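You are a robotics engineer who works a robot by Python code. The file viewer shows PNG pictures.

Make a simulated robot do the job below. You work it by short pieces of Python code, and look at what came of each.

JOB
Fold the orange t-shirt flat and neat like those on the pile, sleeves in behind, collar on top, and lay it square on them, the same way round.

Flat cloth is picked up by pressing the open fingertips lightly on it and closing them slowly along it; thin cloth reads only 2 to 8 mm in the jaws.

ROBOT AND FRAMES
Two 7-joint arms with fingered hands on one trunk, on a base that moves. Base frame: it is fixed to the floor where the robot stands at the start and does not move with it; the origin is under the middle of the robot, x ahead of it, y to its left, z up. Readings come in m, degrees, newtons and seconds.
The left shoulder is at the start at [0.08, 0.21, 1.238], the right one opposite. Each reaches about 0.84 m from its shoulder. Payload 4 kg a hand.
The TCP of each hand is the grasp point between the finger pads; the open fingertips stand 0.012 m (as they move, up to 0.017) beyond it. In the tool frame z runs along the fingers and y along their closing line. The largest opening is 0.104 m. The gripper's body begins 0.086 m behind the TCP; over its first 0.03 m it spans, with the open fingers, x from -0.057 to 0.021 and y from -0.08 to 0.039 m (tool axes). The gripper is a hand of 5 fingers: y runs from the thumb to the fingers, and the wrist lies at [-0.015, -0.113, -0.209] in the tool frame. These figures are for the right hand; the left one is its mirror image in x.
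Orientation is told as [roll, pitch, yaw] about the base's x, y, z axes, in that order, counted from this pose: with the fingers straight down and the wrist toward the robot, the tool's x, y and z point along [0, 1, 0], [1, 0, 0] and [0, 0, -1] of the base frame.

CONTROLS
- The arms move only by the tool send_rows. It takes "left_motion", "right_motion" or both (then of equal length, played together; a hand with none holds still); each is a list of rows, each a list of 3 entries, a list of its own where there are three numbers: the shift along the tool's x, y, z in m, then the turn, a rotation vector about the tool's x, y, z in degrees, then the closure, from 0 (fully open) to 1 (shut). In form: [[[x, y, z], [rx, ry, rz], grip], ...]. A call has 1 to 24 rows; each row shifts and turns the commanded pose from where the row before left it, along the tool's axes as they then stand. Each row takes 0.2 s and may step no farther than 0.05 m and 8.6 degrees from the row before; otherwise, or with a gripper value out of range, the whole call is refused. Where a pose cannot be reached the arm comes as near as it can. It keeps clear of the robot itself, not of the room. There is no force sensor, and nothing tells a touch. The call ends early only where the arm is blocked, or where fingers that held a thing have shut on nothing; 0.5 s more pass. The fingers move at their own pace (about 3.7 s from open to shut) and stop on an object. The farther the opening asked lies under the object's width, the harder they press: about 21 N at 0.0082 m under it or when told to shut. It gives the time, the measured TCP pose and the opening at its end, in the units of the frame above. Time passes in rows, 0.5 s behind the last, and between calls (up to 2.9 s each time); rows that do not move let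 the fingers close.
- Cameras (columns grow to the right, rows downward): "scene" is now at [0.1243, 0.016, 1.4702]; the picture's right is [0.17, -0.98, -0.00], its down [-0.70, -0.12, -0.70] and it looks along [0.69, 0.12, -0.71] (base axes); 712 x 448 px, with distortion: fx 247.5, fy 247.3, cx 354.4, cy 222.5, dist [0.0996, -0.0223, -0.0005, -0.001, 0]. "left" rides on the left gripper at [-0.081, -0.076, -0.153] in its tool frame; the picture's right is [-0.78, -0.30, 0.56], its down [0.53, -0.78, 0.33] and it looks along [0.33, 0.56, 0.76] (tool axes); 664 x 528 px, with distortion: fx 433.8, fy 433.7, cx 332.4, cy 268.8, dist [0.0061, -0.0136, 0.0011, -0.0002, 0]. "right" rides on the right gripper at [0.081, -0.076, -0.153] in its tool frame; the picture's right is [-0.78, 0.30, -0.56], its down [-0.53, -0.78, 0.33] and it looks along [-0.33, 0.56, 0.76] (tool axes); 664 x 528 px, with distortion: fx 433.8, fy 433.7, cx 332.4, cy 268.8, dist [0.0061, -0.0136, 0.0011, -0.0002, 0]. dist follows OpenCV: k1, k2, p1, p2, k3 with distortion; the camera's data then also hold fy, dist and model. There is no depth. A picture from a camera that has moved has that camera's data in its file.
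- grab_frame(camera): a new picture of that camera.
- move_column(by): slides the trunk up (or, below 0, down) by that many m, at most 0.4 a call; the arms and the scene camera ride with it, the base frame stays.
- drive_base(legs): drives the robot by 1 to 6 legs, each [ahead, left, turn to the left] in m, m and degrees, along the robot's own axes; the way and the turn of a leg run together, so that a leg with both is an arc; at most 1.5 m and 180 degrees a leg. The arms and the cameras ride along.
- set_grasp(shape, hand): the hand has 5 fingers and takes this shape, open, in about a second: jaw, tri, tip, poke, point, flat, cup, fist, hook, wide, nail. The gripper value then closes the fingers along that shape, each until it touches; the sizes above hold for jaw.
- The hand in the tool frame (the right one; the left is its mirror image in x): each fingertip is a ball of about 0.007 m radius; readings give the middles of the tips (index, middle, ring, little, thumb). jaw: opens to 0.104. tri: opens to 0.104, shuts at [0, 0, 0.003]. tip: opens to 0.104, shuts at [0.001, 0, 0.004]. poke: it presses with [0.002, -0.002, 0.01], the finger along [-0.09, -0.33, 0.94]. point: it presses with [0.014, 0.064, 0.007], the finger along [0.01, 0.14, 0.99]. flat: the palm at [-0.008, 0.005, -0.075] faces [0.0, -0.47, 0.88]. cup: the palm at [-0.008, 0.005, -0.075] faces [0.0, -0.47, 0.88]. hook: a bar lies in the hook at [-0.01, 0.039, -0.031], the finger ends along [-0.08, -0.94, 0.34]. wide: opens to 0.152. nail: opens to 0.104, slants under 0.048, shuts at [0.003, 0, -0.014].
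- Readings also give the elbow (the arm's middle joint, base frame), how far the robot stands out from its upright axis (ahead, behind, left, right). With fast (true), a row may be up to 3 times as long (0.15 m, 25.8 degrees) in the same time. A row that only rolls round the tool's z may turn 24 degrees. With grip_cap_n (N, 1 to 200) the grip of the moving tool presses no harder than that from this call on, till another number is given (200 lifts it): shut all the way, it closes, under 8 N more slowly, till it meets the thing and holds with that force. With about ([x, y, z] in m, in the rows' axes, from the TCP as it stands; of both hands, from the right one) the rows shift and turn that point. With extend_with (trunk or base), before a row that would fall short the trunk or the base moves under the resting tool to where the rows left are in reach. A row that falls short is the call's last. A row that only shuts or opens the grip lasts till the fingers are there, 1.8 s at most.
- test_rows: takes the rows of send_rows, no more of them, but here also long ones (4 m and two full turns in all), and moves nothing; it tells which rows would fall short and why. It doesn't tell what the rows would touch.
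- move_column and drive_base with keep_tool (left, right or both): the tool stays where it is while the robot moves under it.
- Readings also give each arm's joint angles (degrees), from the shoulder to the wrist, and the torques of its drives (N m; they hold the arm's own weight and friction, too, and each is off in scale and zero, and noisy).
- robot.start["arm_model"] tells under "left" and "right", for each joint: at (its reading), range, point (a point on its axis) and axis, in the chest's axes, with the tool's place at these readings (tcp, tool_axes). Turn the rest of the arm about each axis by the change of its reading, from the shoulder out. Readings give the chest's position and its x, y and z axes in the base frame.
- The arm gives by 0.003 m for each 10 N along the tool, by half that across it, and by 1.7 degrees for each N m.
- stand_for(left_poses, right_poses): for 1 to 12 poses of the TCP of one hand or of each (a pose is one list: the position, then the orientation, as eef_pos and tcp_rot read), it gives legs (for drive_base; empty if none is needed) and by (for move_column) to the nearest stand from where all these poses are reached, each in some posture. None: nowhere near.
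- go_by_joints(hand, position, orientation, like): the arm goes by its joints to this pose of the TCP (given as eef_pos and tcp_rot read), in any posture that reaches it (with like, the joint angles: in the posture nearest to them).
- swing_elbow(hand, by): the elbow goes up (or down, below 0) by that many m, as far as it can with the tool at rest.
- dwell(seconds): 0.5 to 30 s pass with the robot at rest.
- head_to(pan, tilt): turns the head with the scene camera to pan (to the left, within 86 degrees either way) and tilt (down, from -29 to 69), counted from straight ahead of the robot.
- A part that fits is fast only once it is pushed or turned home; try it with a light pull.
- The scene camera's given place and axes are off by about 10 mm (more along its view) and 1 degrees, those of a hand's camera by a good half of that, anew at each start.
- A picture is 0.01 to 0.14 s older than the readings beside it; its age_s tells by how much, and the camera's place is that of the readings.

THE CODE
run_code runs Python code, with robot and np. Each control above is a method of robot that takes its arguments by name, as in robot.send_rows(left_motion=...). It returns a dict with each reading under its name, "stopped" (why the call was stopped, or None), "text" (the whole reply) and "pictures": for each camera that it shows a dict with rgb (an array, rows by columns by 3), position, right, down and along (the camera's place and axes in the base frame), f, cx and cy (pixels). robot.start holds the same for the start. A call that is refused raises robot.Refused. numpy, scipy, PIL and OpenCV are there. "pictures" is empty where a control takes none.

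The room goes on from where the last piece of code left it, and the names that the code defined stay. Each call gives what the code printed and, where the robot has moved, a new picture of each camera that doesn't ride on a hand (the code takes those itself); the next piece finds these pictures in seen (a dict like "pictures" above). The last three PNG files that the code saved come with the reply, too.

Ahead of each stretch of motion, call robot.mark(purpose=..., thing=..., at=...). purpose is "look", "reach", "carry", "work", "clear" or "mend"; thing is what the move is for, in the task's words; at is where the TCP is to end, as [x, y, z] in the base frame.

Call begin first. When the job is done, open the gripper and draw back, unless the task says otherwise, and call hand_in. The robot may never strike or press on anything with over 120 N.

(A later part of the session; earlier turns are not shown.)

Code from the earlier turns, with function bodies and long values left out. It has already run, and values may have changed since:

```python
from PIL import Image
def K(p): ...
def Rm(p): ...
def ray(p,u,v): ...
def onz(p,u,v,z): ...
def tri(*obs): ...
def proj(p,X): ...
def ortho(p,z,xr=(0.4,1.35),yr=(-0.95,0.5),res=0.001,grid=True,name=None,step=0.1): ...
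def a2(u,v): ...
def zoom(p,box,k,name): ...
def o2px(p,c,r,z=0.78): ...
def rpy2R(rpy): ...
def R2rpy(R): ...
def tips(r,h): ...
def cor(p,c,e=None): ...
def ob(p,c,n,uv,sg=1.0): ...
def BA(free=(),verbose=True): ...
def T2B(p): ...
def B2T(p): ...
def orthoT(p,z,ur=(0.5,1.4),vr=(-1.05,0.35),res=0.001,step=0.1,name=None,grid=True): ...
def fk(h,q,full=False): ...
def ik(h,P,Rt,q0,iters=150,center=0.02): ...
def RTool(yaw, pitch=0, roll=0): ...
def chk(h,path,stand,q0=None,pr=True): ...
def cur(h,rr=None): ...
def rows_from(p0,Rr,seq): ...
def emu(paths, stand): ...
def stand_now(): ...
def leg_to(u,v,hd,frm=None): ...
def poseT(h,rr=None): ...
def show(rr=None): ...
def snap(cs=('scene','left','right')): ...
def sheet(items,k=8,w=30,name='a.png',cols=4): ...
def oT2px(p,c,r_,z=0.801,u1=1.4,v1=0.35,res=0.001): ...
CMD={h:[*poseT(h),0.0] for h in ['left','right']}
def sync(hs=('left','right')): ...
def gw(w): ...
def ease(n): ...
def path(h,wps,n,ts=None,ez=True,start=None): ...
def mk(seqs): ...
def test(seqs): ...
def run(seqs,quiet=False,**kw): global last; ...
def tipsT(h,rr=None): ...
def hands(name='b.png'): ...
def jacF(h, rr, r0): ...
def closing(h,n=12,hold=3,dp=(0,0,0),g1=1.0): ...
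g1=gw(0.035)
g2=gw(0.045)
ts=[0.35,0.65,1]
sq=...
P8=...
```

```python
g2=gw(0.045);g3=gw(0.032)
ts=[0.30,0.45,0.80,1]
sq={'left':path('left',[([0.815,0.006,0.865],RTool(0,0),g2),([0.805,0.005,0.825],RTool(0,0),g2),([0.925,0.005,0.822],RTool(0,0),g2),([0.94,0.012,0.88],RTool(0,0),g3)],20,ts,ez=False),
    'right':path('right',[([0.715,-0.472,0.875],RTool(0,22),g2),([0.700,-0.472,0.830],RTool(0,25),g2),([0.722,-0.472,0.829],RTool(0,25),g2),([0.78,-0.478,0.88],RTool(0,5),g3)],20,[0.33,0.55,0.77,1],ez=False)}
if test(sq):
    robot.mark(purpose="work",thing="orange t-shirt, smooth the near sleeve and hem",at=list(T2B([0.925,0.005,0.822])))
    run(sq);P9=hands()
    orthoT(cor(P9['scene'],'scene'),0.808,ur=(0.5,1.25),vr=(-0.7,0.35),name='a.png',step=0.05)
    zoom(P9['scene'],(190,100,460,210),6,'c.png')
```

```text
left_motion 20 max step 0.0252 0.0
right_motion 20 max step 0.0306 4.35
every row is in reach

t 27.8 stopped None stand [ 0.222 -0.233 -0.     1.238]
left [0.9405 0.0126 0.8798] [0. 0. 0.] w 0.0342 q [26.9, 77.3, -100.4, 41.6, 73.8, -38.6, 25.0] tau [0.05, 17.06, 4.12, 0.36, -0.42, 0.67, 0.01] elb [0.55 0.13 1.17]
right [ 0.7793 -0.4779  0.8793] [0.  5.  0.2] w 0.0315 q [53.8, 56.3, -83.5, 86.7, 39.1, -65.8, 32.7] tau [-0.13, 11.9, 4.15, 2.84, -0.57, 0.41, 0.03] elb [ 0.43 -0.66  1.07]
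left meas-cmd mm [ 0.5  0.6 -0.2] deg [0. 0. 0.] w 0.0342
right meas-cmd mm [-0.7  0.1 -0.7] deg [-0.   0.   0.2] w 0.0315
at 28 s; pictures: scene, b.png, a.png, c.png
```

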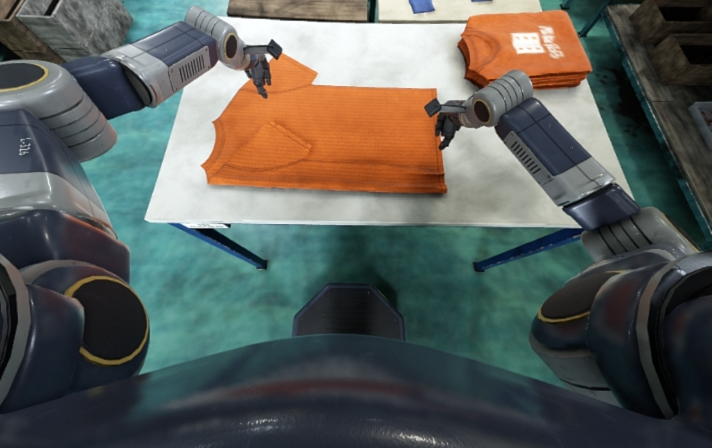

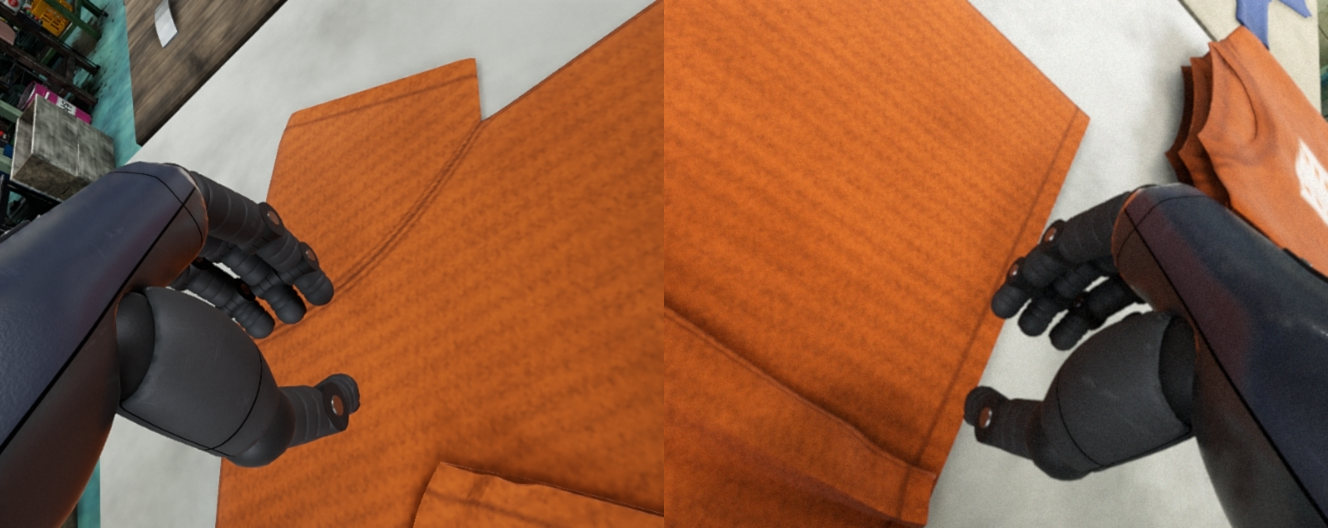

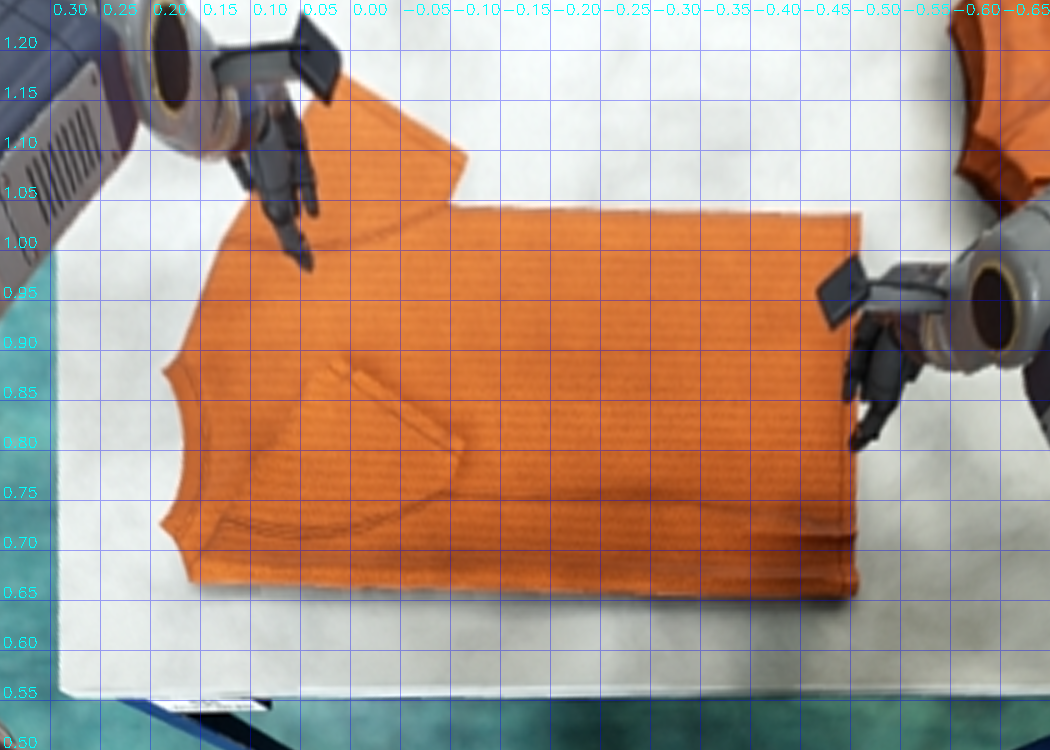

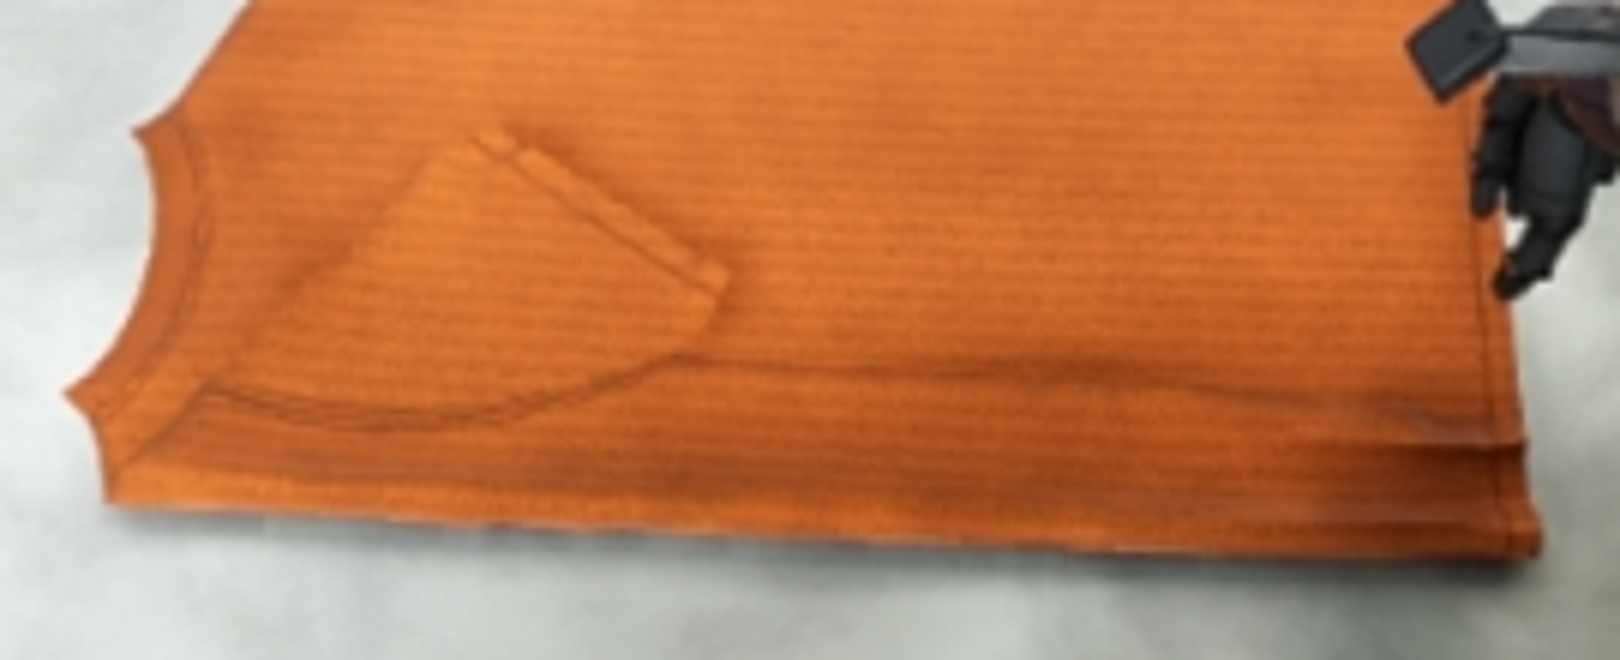

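```python
zoom(P9['right'],(0,280,340,528),4,'a.png')
orthoT(cor(P9['right'],'right'),0.806,ur=(0.65,1.1),vr=(-0.6,-0.15),res=0.0005,name='b.png',step=0.05)
for st in [(0.42,-0.23,0,1.237),(0.43,-0.26,0,1.237),(0.40,-0.24,0,1.16)]:
  for pe in (0,-15,-30):
    t=emu({'left':[([1.155,0.012,0.812],RTool(0)),([0.94,0.012,0.98],RTool(0,-15)),([0.74,0.018,0.83],RTool(0,pe)),([0.68,0.018,0.83],RTool(0,pe/2))],
       'right':[([1.015,-0.478,0.812],RTool(0)),([0.93,-0.478,0.87],RTool(0,-20)),([0.86,-0.476,0.83],RTool(0,-40)),([0.8,-0.476,0.83],RTool(0,-20))]},st)
    print(st,pe,t['text'].split('left fingertips')[0])
```

```text
(0.42, -0.23, 0, 1.237) 0 every row is in reach

(0.42, -0.23, 0, 1.237) -15 every row is in reach

(0.42, -0.23, 0, 1.237) -30 every row is in reach

(0.43, -0.26, 0, 1.237) 0 every row is in reach

(0.43, -0.26, 0, 1.237) -15 every row is in reach

(0.43, -0.26, 0, 1.237) -30 every row is in reach

(0.4, -0.24, 0, 1.16) 0 every row is in reach

(0.4, -0.24, 0, 1.16) -15 every row is in reach

(0.4, -0.24, 0, 1.16) -30 every row is in reach
at 28 s; pictures: scene, a.png, b.png
```

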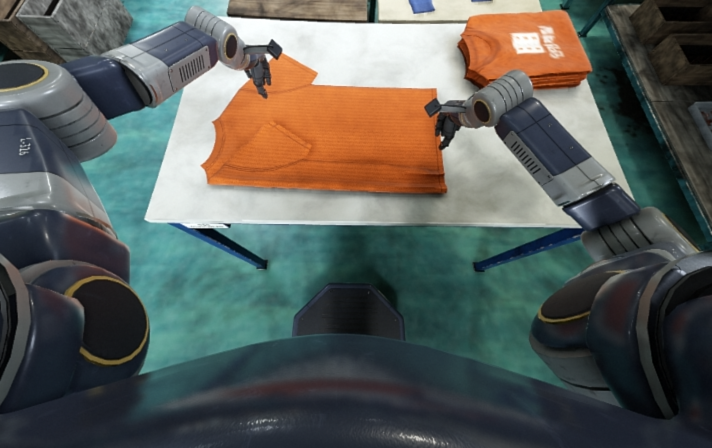

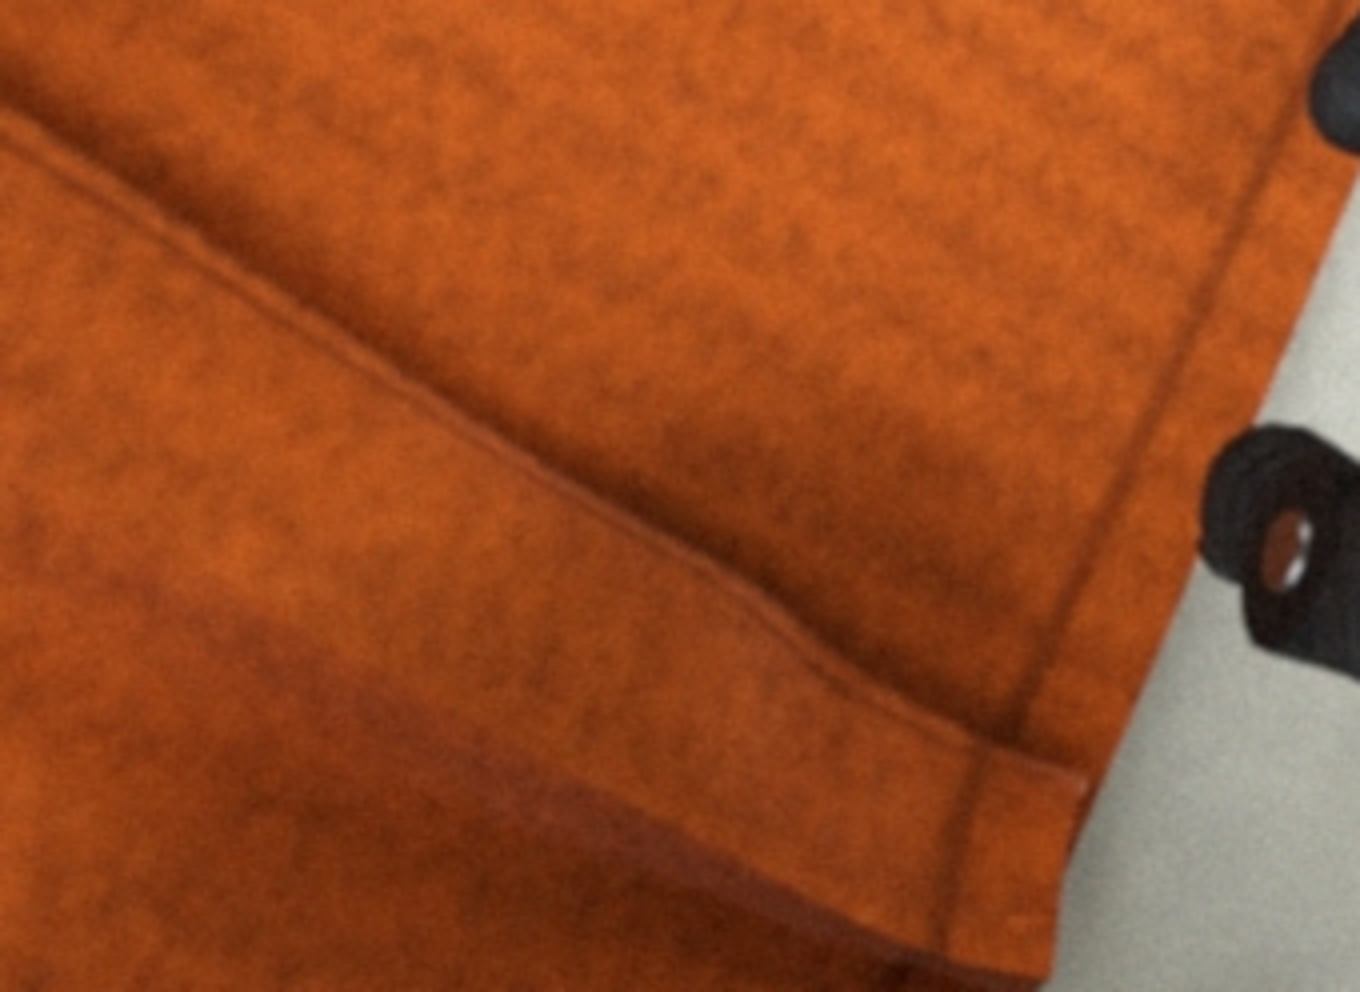

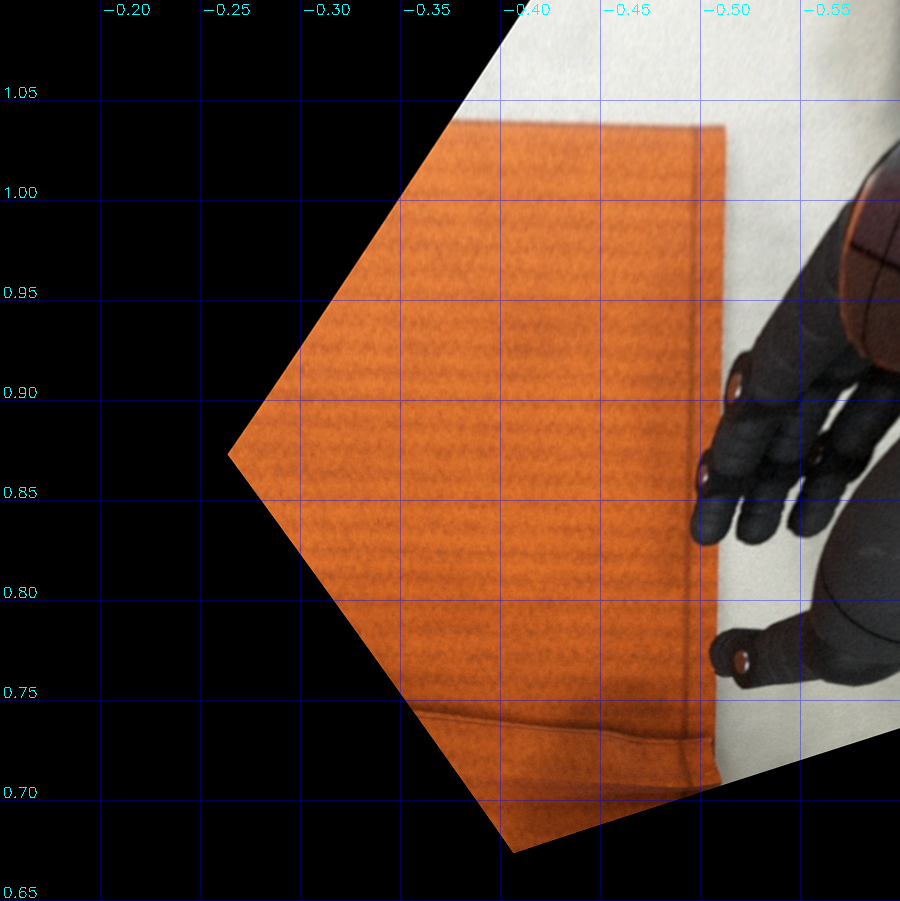

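```python
robot.mark(purpose="reach",thing="orange t-shirt, far sleeve and hem corner",at=list(T2B([1.152,0.012,0.812])))
last=robot.drive_base(legs=[leg_to(0.425,-0.233,0)]);show()
P10=hands()
orthoT(cor(P10['scene'],'scene'),0.804,ur=(0.5,1.25),vr=(-0.7,0.35),name='a.png',step=0.05)
a=orthoT(cor(P10['left'],'left'),0.804,ur=(1.0,1.3),vr=(-0.15,0.15),res=0.0005,step=0.05)
b=orthoT(cor(P10['right'],'right'),0.804,ur=(0.85,1.15),vr=(-0.6,-0.3),res=0.0005,step=0.05)
Image.fromarray(np.hstack([a[:600,:600],b[:600,:600]])).save('c.png')
```

```text
t 30.3 stopped None stand [ 0.421 -0.234 -0.     1.238]
left [1.1439 0.0087 0.8798] [ 0.   0.  -0.2] w 0.0342 q [26.9, 77.3, -100.4, 41.6, 73.8, -38.6, 25.1] tau [0.58, 17.46, 4.0, 0.85, -0.5, 0.7, 0.15] elb [0.76 0.12 1.17]
right [ 0.9811 -0.4807  0.8793] [0.  4.9 0. ] w 0.0316 q [53.7, 56.3, -83.5, 86.7, 39.1, -65.8, 32.8] tau [0.3, 12.37, 4.37, 2.97, -0.55, 0.35, 0.07] elb [ 0.63 -0.66  1.07]
at 30 s; pictures: scene, b.png, a.png, c.png
```

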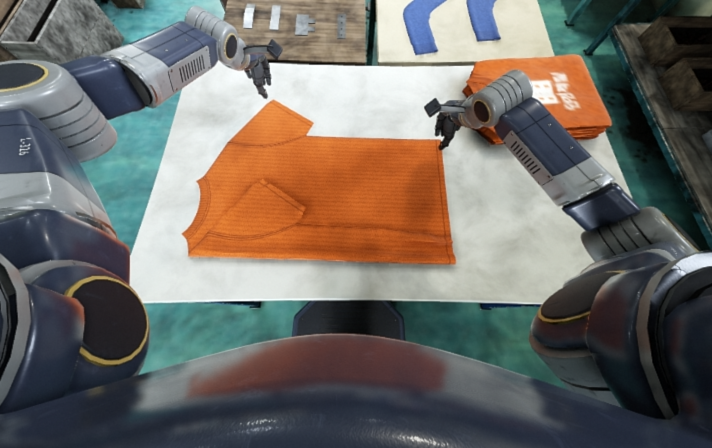

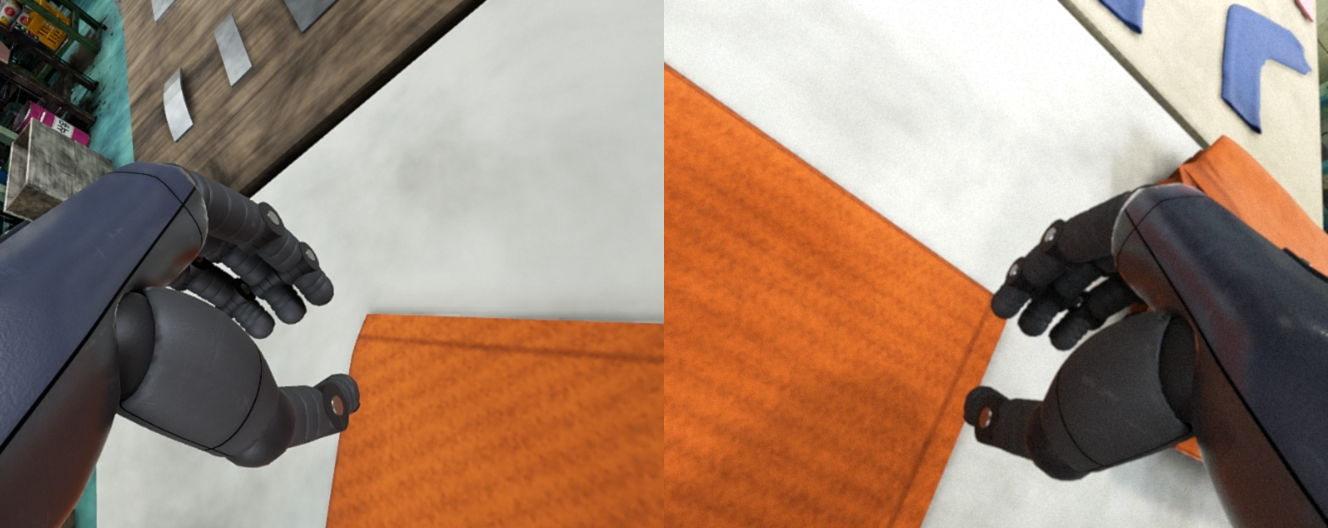

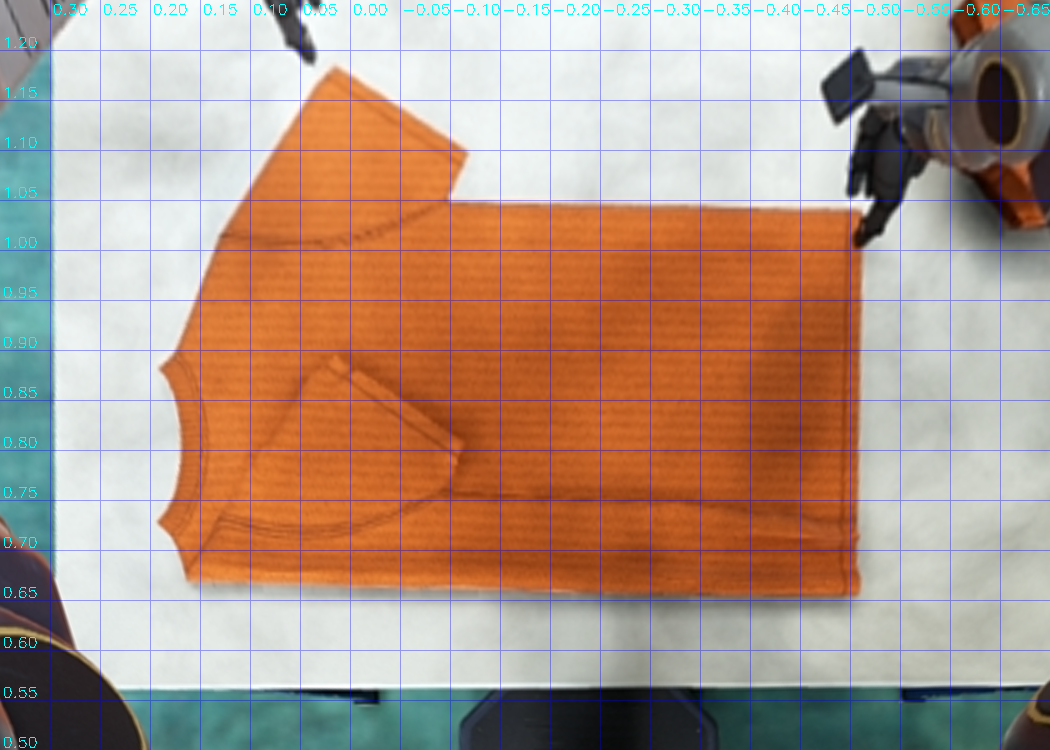

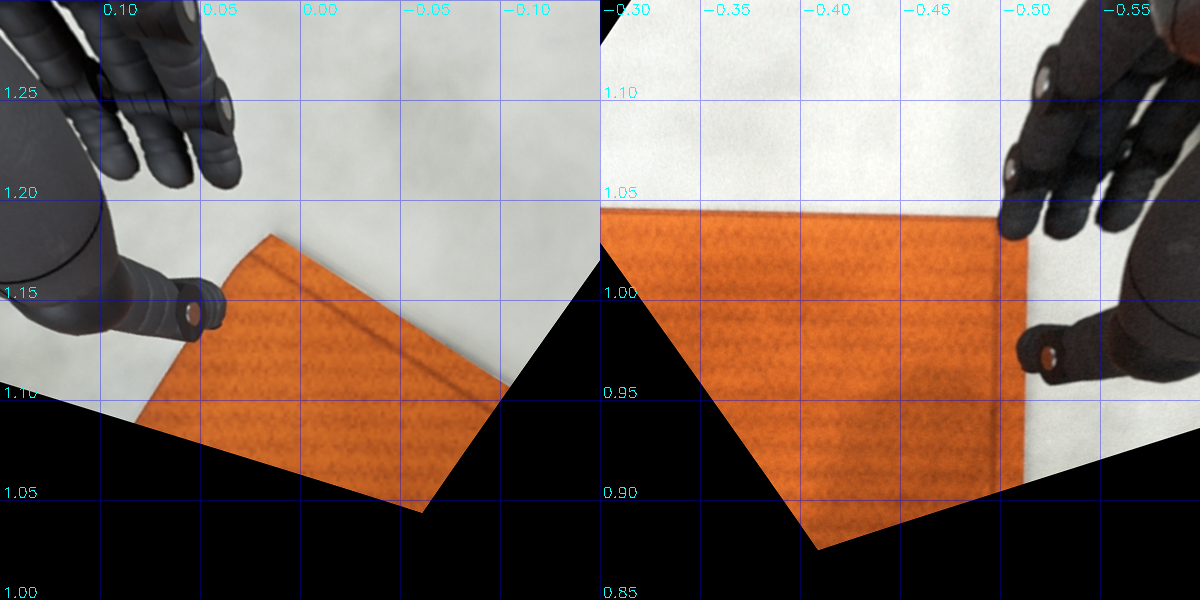

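```python
sync()
sq={'left':path('left',[([1.153,0.015,0.835],RTool(0),g3),([1.153,0.015,0.811],RTool(0),g3)],8),
    'right':path('right',[([1.015,-0.485,0.84],RTool(0),g3),([1.018,-0.485,0.811],RTool(0),g3)],8)}
if test(sq):
    prev=last
    run(sq)
    for h in sq: print(tipsT(h).round(4)[[0,1,4]],jacF(h,last,prev))
    P11=hands()
```

```text
left_motion 8 max step 0.0122 0.05
right_motion 8 max step 0.0136 1.26
every row is in reach

t 32.3 stopped None stand [ 0.421 -0.234 -0.     1.238]
left [1.1533 0.0154 0.8127] [-0.1 -0.2 -0.2] w 0.0323 q [19.2, 68.7, -95.0, 24.0, 78.0, -31.7, 11.8] tau [-0.04, 15.36, 1.92, 0.85, -0.29, 0.34, -0.01] elb [0.76 0.08 1.13]
right [ 1.0181 -0.4849  0.8132] [0.  0.1 0.2] w 0.0318 q [49.6, 50.7, -84.8, 73.0, 32.6, -50.0, 31.2] tau [-0.88, 11.81, 3.11, 2.26, -0.34, 0.18, 0.0] elb [ 0.64 -0.63  1.05]
left meas-cmd mm [0.3 0.4 1.7] deg [-0.1 -0.2 -0.2] w 0.0323
right meas-cmd mm [0.1 0.1 2.2] deg [-0.   0.1  0.2] w 0.0318
[[1.1768 0.0094 0.8091]
 [1.1764 0.0262 0.809 ]
 [1.1314 0.0153 0.8094]] [ 0.2 -0.4 -4. ]
[[ 1.0403 -0.478   0.809 ]
 [ 1.0419 -0.496   0.8089]
 [ 0.9937 -0.485   0.8103]] [ 2.6  1.2 -4.1]
at 32 s; pictures: scene, b.png
```

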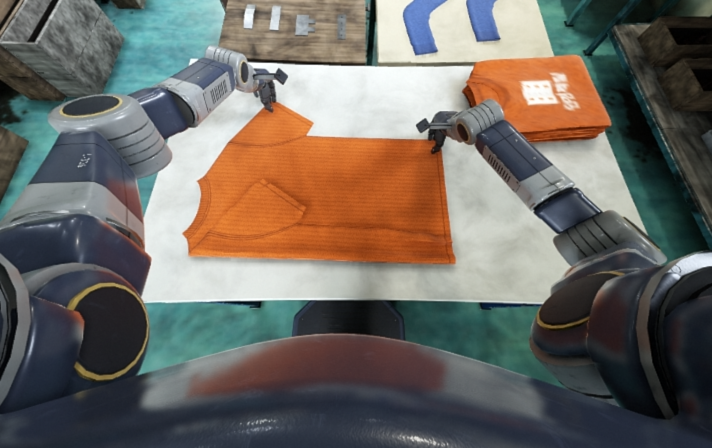

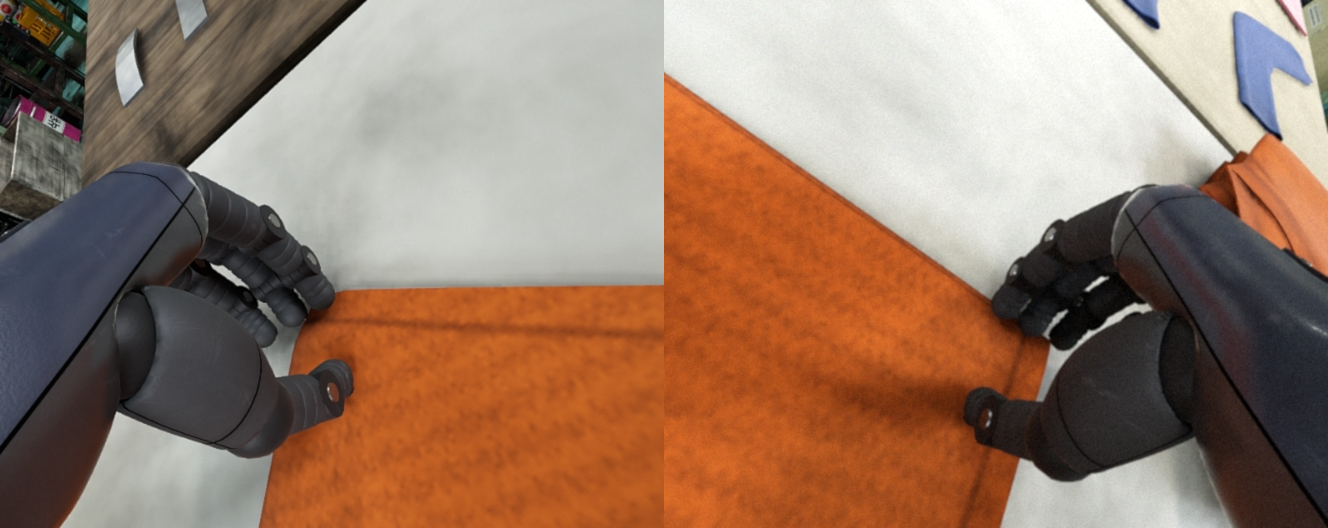

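```python
robot.mark(purpose="work",thing="orange t-shirt, pinch far sleeve and hem corner",at=list(T2B([1.139,0.015,0.812])))
run({h:closing(h,n=9,hold=3,dp=(-0.014,0,-0.0005)) for h in ['left','right']});P12=hands()
for h in ['left','right']: print(tipsT(h).round(4)[[0,1,4]],jacF(h,last,prev))
orthoT(cor(P12['scene'],'scene'),0.804,ur=(0.5,1.25),vr=(-0.7,0.35),name='a.png',step=0.05)
```

```text
t 35.4 stopped None stand [ 0.421 -0.234 -0.     1.238]
left [1.1391 0.0148 0.8127] [-0.2 -0.2 -0.2] w 0.0046 q [23.6, 69.0, -98.1, 32.0, 72.9, -31.8, 19.2] tau [0.44, 13.99, 2.17, 0.53, -0.39, -0.03, -0.09] elb [0.75 0.1  1.13]
right [ 1.0039 -0.4852  0.8126] [ 0.  -0.1  0.2] w 0.0076 q [52.7, 49.0, -86.1, 76.6, 30.5, -50.9, 31.6] tau [-0.05, 10.15, 1.83, 2.08, -0.24, -0.08, -0.02] elb [ 0.62 -0.64  1.04]
left meas-cmd mm [ 0.1 -0.2  2.2] deg [-0.2 -0.2 -0.2] w 0.0046
right meas-cmd mm [-0.1 -0.2  2.1] deg [ 0.  -0.1  0.2] w 0.0076
[[1.1482 0.0097 0.8086]
 [1.1454 0.0254 0.8113]
 [1.1442 0.0147 0.8153]] [-0.1  0.1 -6.1]
[[ 1.0154 -0.4791  0.8081]
 [ 1.0122 -0.4966  0.8093]
 [ 1.0038 -0.484   0.8144]] [-1.7  1.  -5.1]
at 36 s; pictures: scene, b.png, a.png
```

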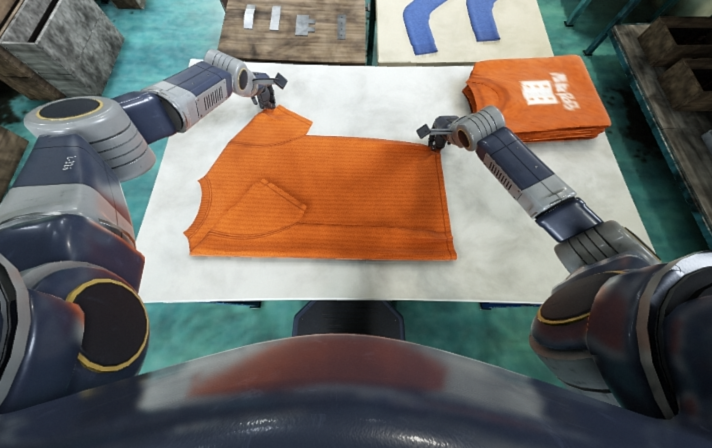

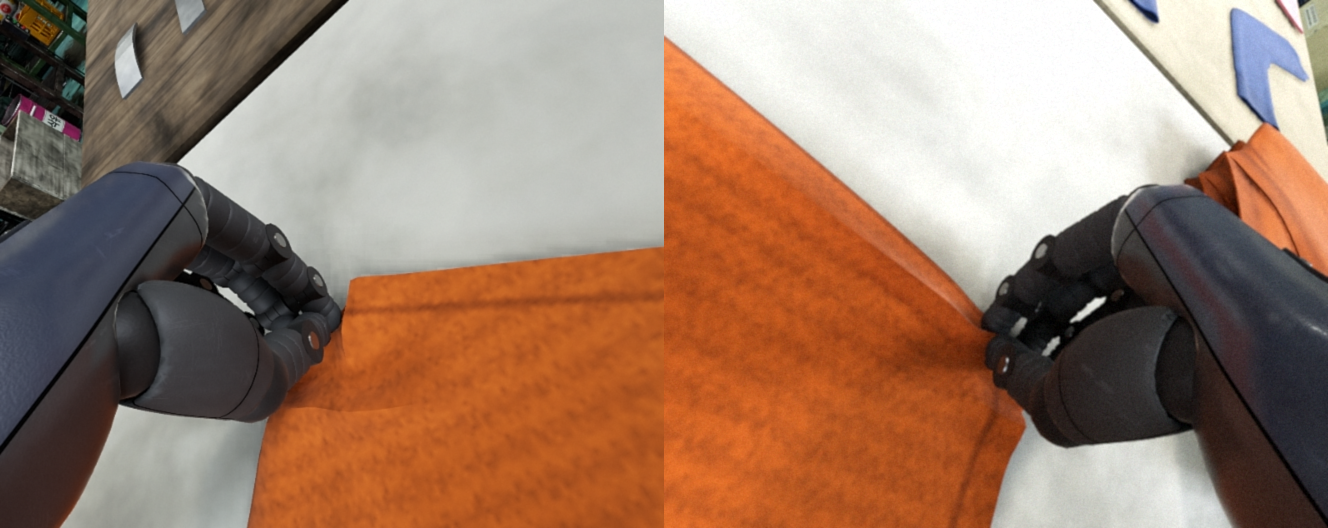

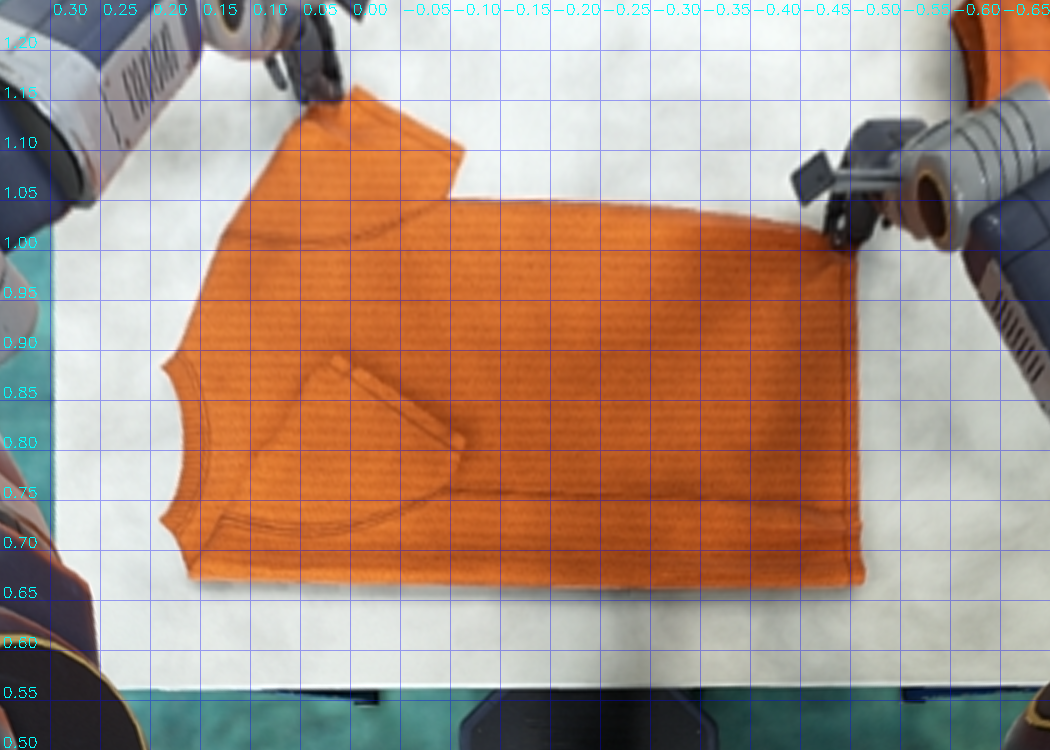

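```python
ts=[0.25,0.5,0.75,1]
sq={'left':path('left',[([1.075,0.015,0.925],RTool(0,-8),1),([0.95,0.016,0.975],RTool(0,-15),1),([0.835,0.017,0.925],RTool(0,-21),1),([0.777,0.018,0.84],RTool(0,-25),1)],20,ts),
    'right':path('right',[([0.988,-0.485,0.85],RTool(0,-9),1),([0.945,-0.485,0.868],RTool(0,-19),1),([0.905,-0.485,0.857],RTool(0,-29),1),([0.883,-0.485,0.833],RTool(0,-38),1)],20,ts)}
g4=gw(0.03)
st={h:list(sq[h][-1]) for h in sq}
rel={'left':[(np.array([0.765,0.018,0.838]),RTool(0,-15),g4),(np.array([0.72,0.018,0.83]),RTool(0,0),g4),(np.array([0.68,0.018,0.83]),RTool(0,5),g4),(np.array([0.68,0.018,0.9]),RTool(0,5),g4)],
     'right':[(np.array([0.87,-0.485,0.832]),RTool(0,-30),g4),(np.array([0.83,-0.485,0.826]),RTool(0,-10),g4),(np.array([0.8,-0.485,0.826]),RTool(0,0),g4),(np.array([0.78,-0.485,0.9]),RTool(0,0),g4)]}
test({h:sq[h]+rel[h] for h in sq})
stn=stand_now()
for h in sq: chk(h,[(x[0],x[1]) for x in (sq[h][::4]+sq[h][-1:]+rel[h])],stn,last[h+'_joint angles'])
```

```text
left_motion 24 max step 0.07 15.0
right_motion 24 max step 0.0767 20.0
every row is in reach

l [1.14 0.02 0.82] err 0.000 0.0 [ 23.  67. -90.  32.  66. -34.  18.] elb [0.74 0.1  1.12]
l [1.1  0.02 0.9 ] err 0.000 0.0 [ 39.  69. -89.  62.  48. -44.  35.] elb [0.7  0.17 1.13]
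l [0.99 0.02 0.97] err 0.000 0.0 [ 63.  65. -90. 102.  32. -57.  46.] elb [0.6  0.23 1.11]
l [0.85 0.02 0.94] err 0.000 0.0 [  87.   73. -125.  127.   -5.  -49.   81.] elb [0.5  0.27 1.16]
l [0.79 0.02 0.87] err 0.035 4.0 [ 104.   65. -144.  123.  -41.  -41.   94.] elb [0.42 0.24 1.13]
l [0.78 0.02 0.84] err 0.087 9.8 [ 104.   64. -144.  119.  -54.  -42.  104.] elb [0.42 0.24 1.12]
l [0.76 0.02 0.84] err 0.040 4.4 [ 104.   64. -144.  122.  -29.  -41.   85.] elb [0.42 0.24 1.12]
l [0.72 0.02 0.83] err 0.009 1.0 [ 104.   67. -144.  127.   -2.  -47.   66.] elb [0.42 0.25 1.13]
l [0.68 0.02 0.83] err 0.039 4.6 [ 104.   71. -144.  130.    0.  -49.   67.] elb [0.42 0.25 1.16]
l [0.68 0.02 0.9 ] err 0.000 0.0 [  96.   87. -142.  142.    9.  -51.   78.] elb [0.45 0.27 1.24]
r [ 1.   -0.48  0.81] err 0.000 0.0 [ 52.  47. -83.  76.  29. -51.  29.] elb [ 0.62 -0.63  1.03]
r [ 0.99 -0.48  0.84] err 0.000 0.0 [ 58.  42. -82.  84.  23. -52.  28.] elb [ 0.59 -0.62  1.01]
r [ 0.96 -0.48  0.87] err 0.000 0.0 [ 77.  28. -88.  99.  12. -48.  21.] elb [ 0.51 -0.59  0.97]
r [ 0.91 -0.48  0.86] err 0.000 0.0 [  86.   54. -127.  106.  -28.  -37.   86.] elb [ 0.5  -0.69  1.07]
r [ 0.89 -0.48  0.84] err 0.000 0.0 [  91.   53. -139.  102.  -58.  -40.  111.] elb [ 0.48 -0.69  1.07]
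r [ 0.88 -0.48  0.83] err 0.000 0.0 [  92.   52. -142.  100.  -67.  -42.  119.] elb [ 0.48 -0.69  1.07]
r [ 0.87 -0.48  0.83] err 0.000 0.0 [  92.   55. -140.  105.  -49.  -40.  105.] elb [ 0.48 -0.7   1.08]
r [ 0.83 -0.48  0.83] err 0.000 0.0 [  89.   60. -133.  113.   -5.  -44.   73.] elb [ 0.49 -0.71  1.1 ]
r [ 0.8  -0.48  0.83] err 0.000 0.0 [  88.   63. -129.  116.   12.  -50.   63.] elb [ 0.49 -0.72  1.11]
r [ 0.78 -0.48  0.9 ] err 0.000 0.0 [  87.   77. -124.  129.   22.  -55.   67.] elb [ 0.5  -0.74  1.18]
at 36 s; pictures: scene
```

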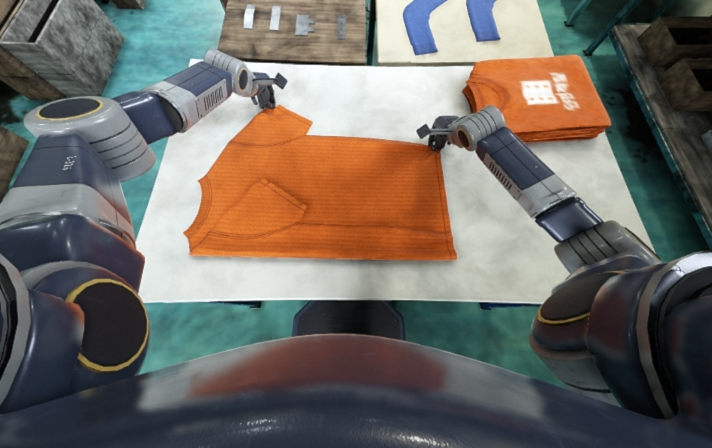

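```python
sq={'left':path('left',[([1.075,0.015,0.925],RTool(0,-8),1),([0.95,0.016,0.975],RTool(0,-15),1),([0.835,0.017,0.925],RTool(0,-16),1),([0.777,0.018,0.84],RTool(0,-15),1)],20,ts),
    'right':path('right',[([0.988,-0.485,0.85],RTool(0,-9),1),([0.945,-0.485,0.868],RTool(0,-19),1),([0.905,-0.485,0.857],RTool(0,-28),1),([0.883,-0.485,0.833],RTool(0,-35),1)],20,ts)}
if test(sq):
    robot.mark(purpose="work",thing="orange t-shirt, fold the far side and sleeve in",at=list(T2B([0.777,0.018,0.84])))
    run(sq);P13=hands()
    orthoT(cor(P13['scene'],'scene'),0.808,ur=(0.5,1.1),vr=(-0.7,0.35),name='a.png',step=0.05)
```

```text
left_motion 20 max step 0.0409 1.99
right_motion 20 max step 0.0146 2.85
every row is in reach

t 37.3 stopped stopped in row 6 (left hand): the held thing left the tool; the commanded pose is now the measured one stand [ 0.421 -0.234 -0.     1.237]
left [1.0974 0.0149 0.8996] [ 0.1 -5.7  0. ] w 0.0 q [40.4, 80.0, -105.5, 66.1, 54.9, -36.9, 47.6] tau [0.56, 14.98, 5.26, 1.33, -0.73, 0.61, 0.11] elb [0.72 0.18 1.19]
right [ 0.9942 -0.4847  0.8408] [-0.  -6.3  0.1] w 0.0018 q [60.1, 46.8, -88.6, 86.4, 23.7, -50.5, 34.7] tau [0.27, 11.46, 4.09, 3.88, -0.45, 0.46, -0.02] elb [ 0.59 -0.65  1.03]
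left meas-cmd mm [320.4  -3.1  59.6] deg [0.1 9.3 0. ] w 0.0
right meas-cmd mm [111.2   0.3   7.8] deg [-0.  28.7  0.1] w 0.0018
at 37 s; pictures: scene, b.png, a.png
```

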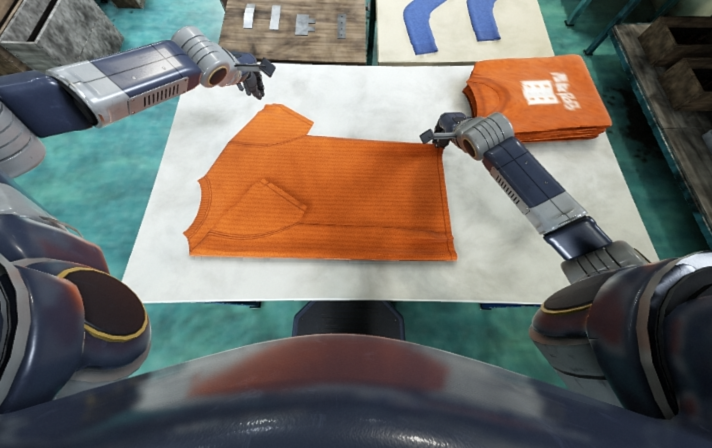

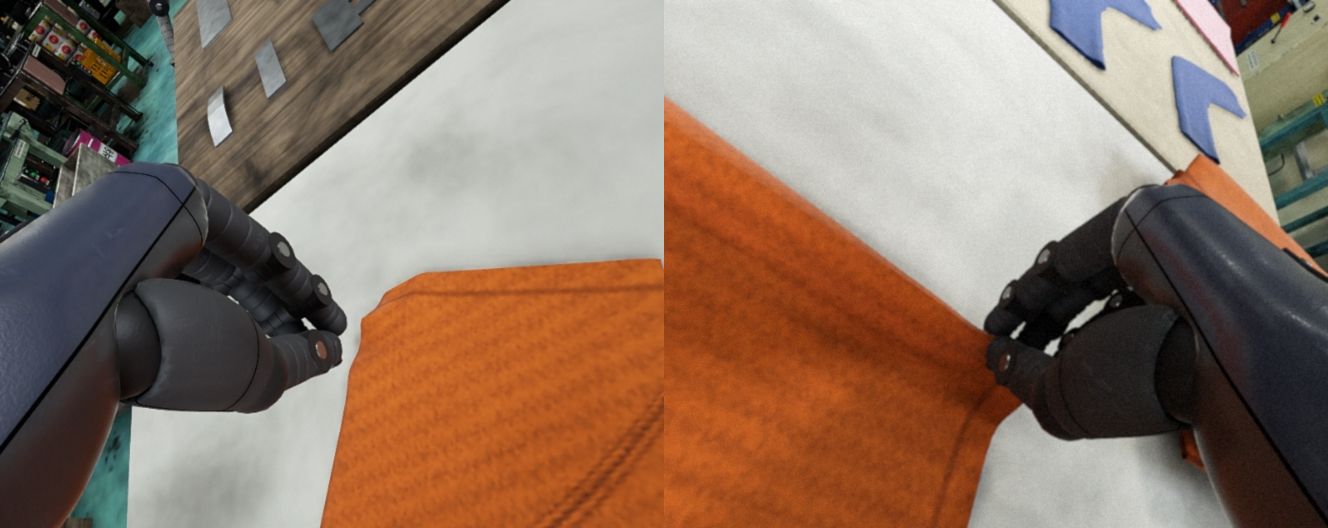

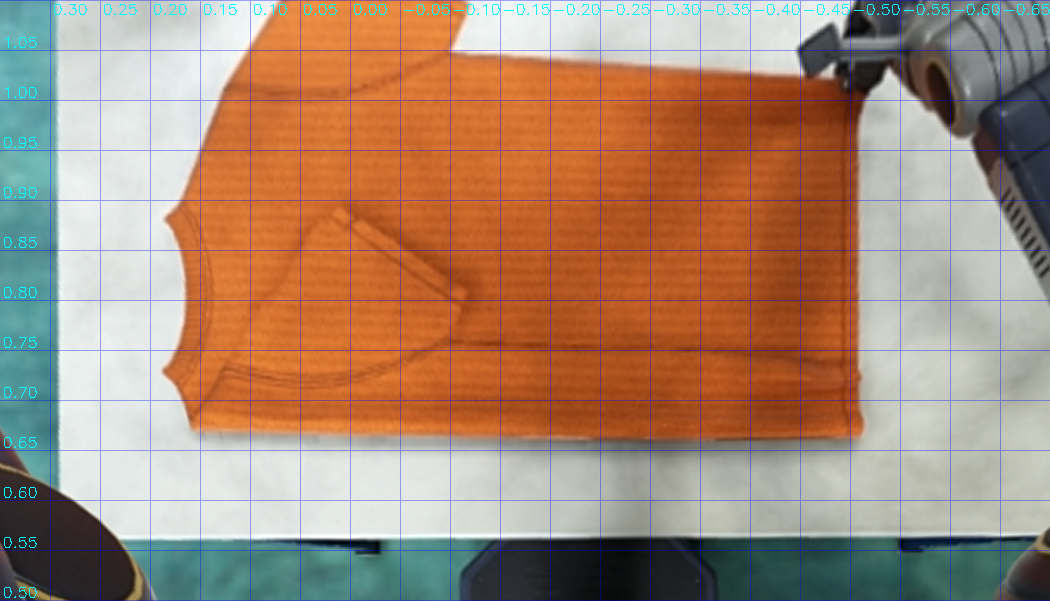

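```python
sync();CMD['left'][2]=1;CMD['right'][2]=1
orthoT(cor(P13['left'],'left'),0.804,ur=(1.0,1.25),vr=(-0.15,0.15),res=0.0004,step=0.05,name='a.png')
print(last['left_fingertips'],last['right_fingertips'])
```

```text
[[-0.0067, 0.0062, 0.0036], [0.0113, 0.0028, 0.0032], [0.0281, 0.0031, 0.0009], [0.0426, 0.0054, -0.0121], [-0.0004, -0.0035, 0.0032]] [[0.0047, 0.0125, 0.0047], [-0.0118, 0.0077, 0.0041], [-0.0264, 0.003, 0.0003], [-0.043, 0.0056, -0.012], [0.0007, -0.0009, -0.0007]]
at 37 s; pictures: a.png
```

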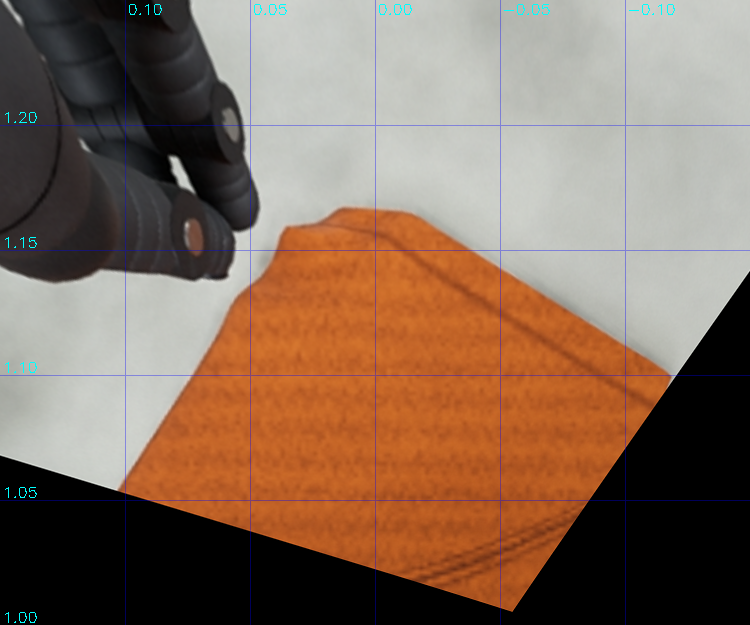

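```python
robot.mark(purpose="mend",thing="orange t-shirt, far sleeve",at=list(T2B([1.123,0.008,0.812])))
g=gw(0.05)
sq={'left':path('left',[([1.118,0.009,0.85],RTool(0,-1),gw(0.04)),([1.123,0.008,0.822],RTool(0),g),([1.123,0.008,0.811],RTool(0),g)],12,[0.55,0.85,1],ez=False)}
prev=last
run(sq);print(tipsT('left').round(4)[[0,1,4]],jacF('left',last,prev))
P14=hands()
```

```text
t 40.1 stopped None stand [ 0.421 -0.234 -0.     1.238]
left [1.1231 0.0081 0.8131] [ 0.  -0.2 -0.1] w 0.0492 q [27.2, 70.5, -103.7, 40.5, 68.1, -31.6, 29.4] tau [0.44, 15.58, 3.38, 1.15, -0.44, 0.37, 0.06] elb [0.75 0.12 1.14]
right [ 0.9935 -0.4848  0.8412] [-0.  -6.3  0.1] w 0.0018 q [60.2, 46.7, -88.7, 86.4, 23.7, -50.4, 34.6] tau [-0.33, 11.1, 4.34, 3.63, -0.56, 0.51, 0.03] elb [ 0.59 -0.65  1.03]
left meas-cmd mm [0.1 0.1 2.1] deg [-0.  -0.2 -0.1] w 0.0492
[[1.1552 0.0019 0.8088]
 [1.1552 0.0193 0.8097]
 [1.0892 0.0086 0.81  ]] [-1.5  0.7  0.6]
at 40 s; pictures: scene, b.png
```

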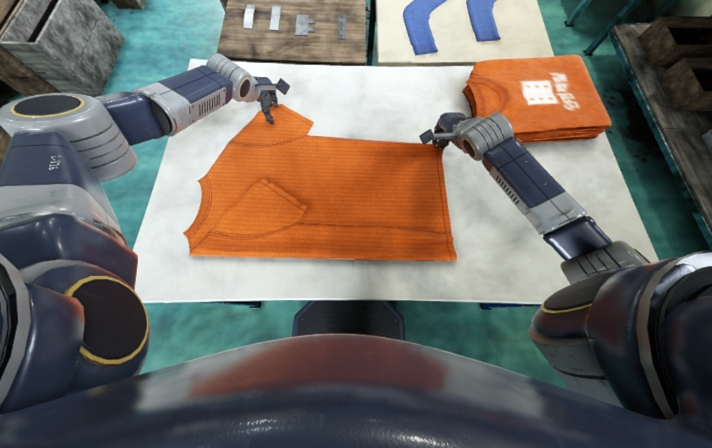

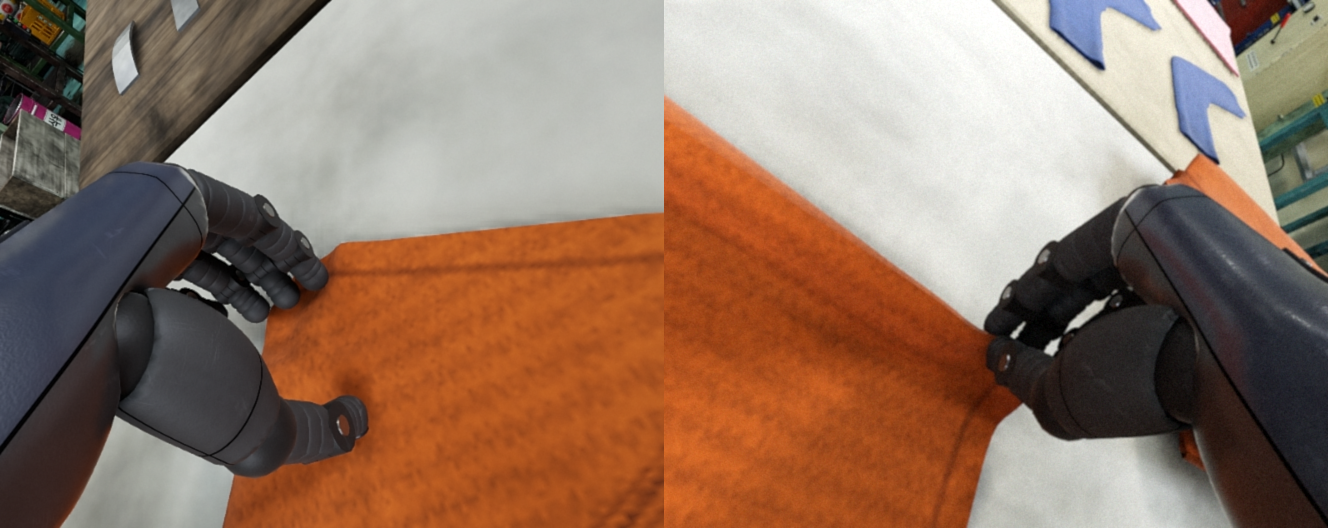

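```python
run({'left':closing('left',n=12,hold=3,dp=(-0.026,0,-0.0005))});P15=hands()
print(tipsT('left').round(4)[[0,1,4]],last['left_fingertips'])
orthoT(cor(P15['scene'],'scene'),0.806,ur=(0.5,1.25),vr=(-0.7,0.35),name='a.png',step=0.05)
```

```text
t 43.2 stopped None stand [ 0.421 -0.234 -0.     1.237]
left [1.096  0.0081 0.8123] [ 0.  -0.2 -0.1] w 0.0075 q [32.8, 71.8, -108.0, 51.0, 61.0, -32.1, 39.7] tau [-0.09, 14.43, 4.02, 0.68, -0.35, 0.17, 0.01] elb [0.73 0.14 1.15]
right [ 0.9936 -0.4849  0.8412] [-0.  -6.3  0.1] w 0.0018 q [60.1, 46.9, -88.6, 86.5, 23.8, -50.6, 34.6] tau [0.18, 11.32, 4.05, 3.74, -0.53, 0.51, 0.03] elb [ 0.59 -0.65  1.03]
left meas-cmd mm [-1.   0.1  1.8] deg [-0.  -0.2 -0.1] w 0.0075
[[1.108  0.0027 0.8095]
 [1.1049 0.0189 0.8097]
 [1.0961 0.0073 0.8132]] [[-0.0054, 0.012, 0.0028], [0.0108, 0.0089, 0.0026], [0.0276, 0.0069, 0.0007], [0.0427, 0.0093, -0.0129], [-0.0008, 0.0001, -0.0009]]
at 43 s; pictures: scene, b.png, a.png
```

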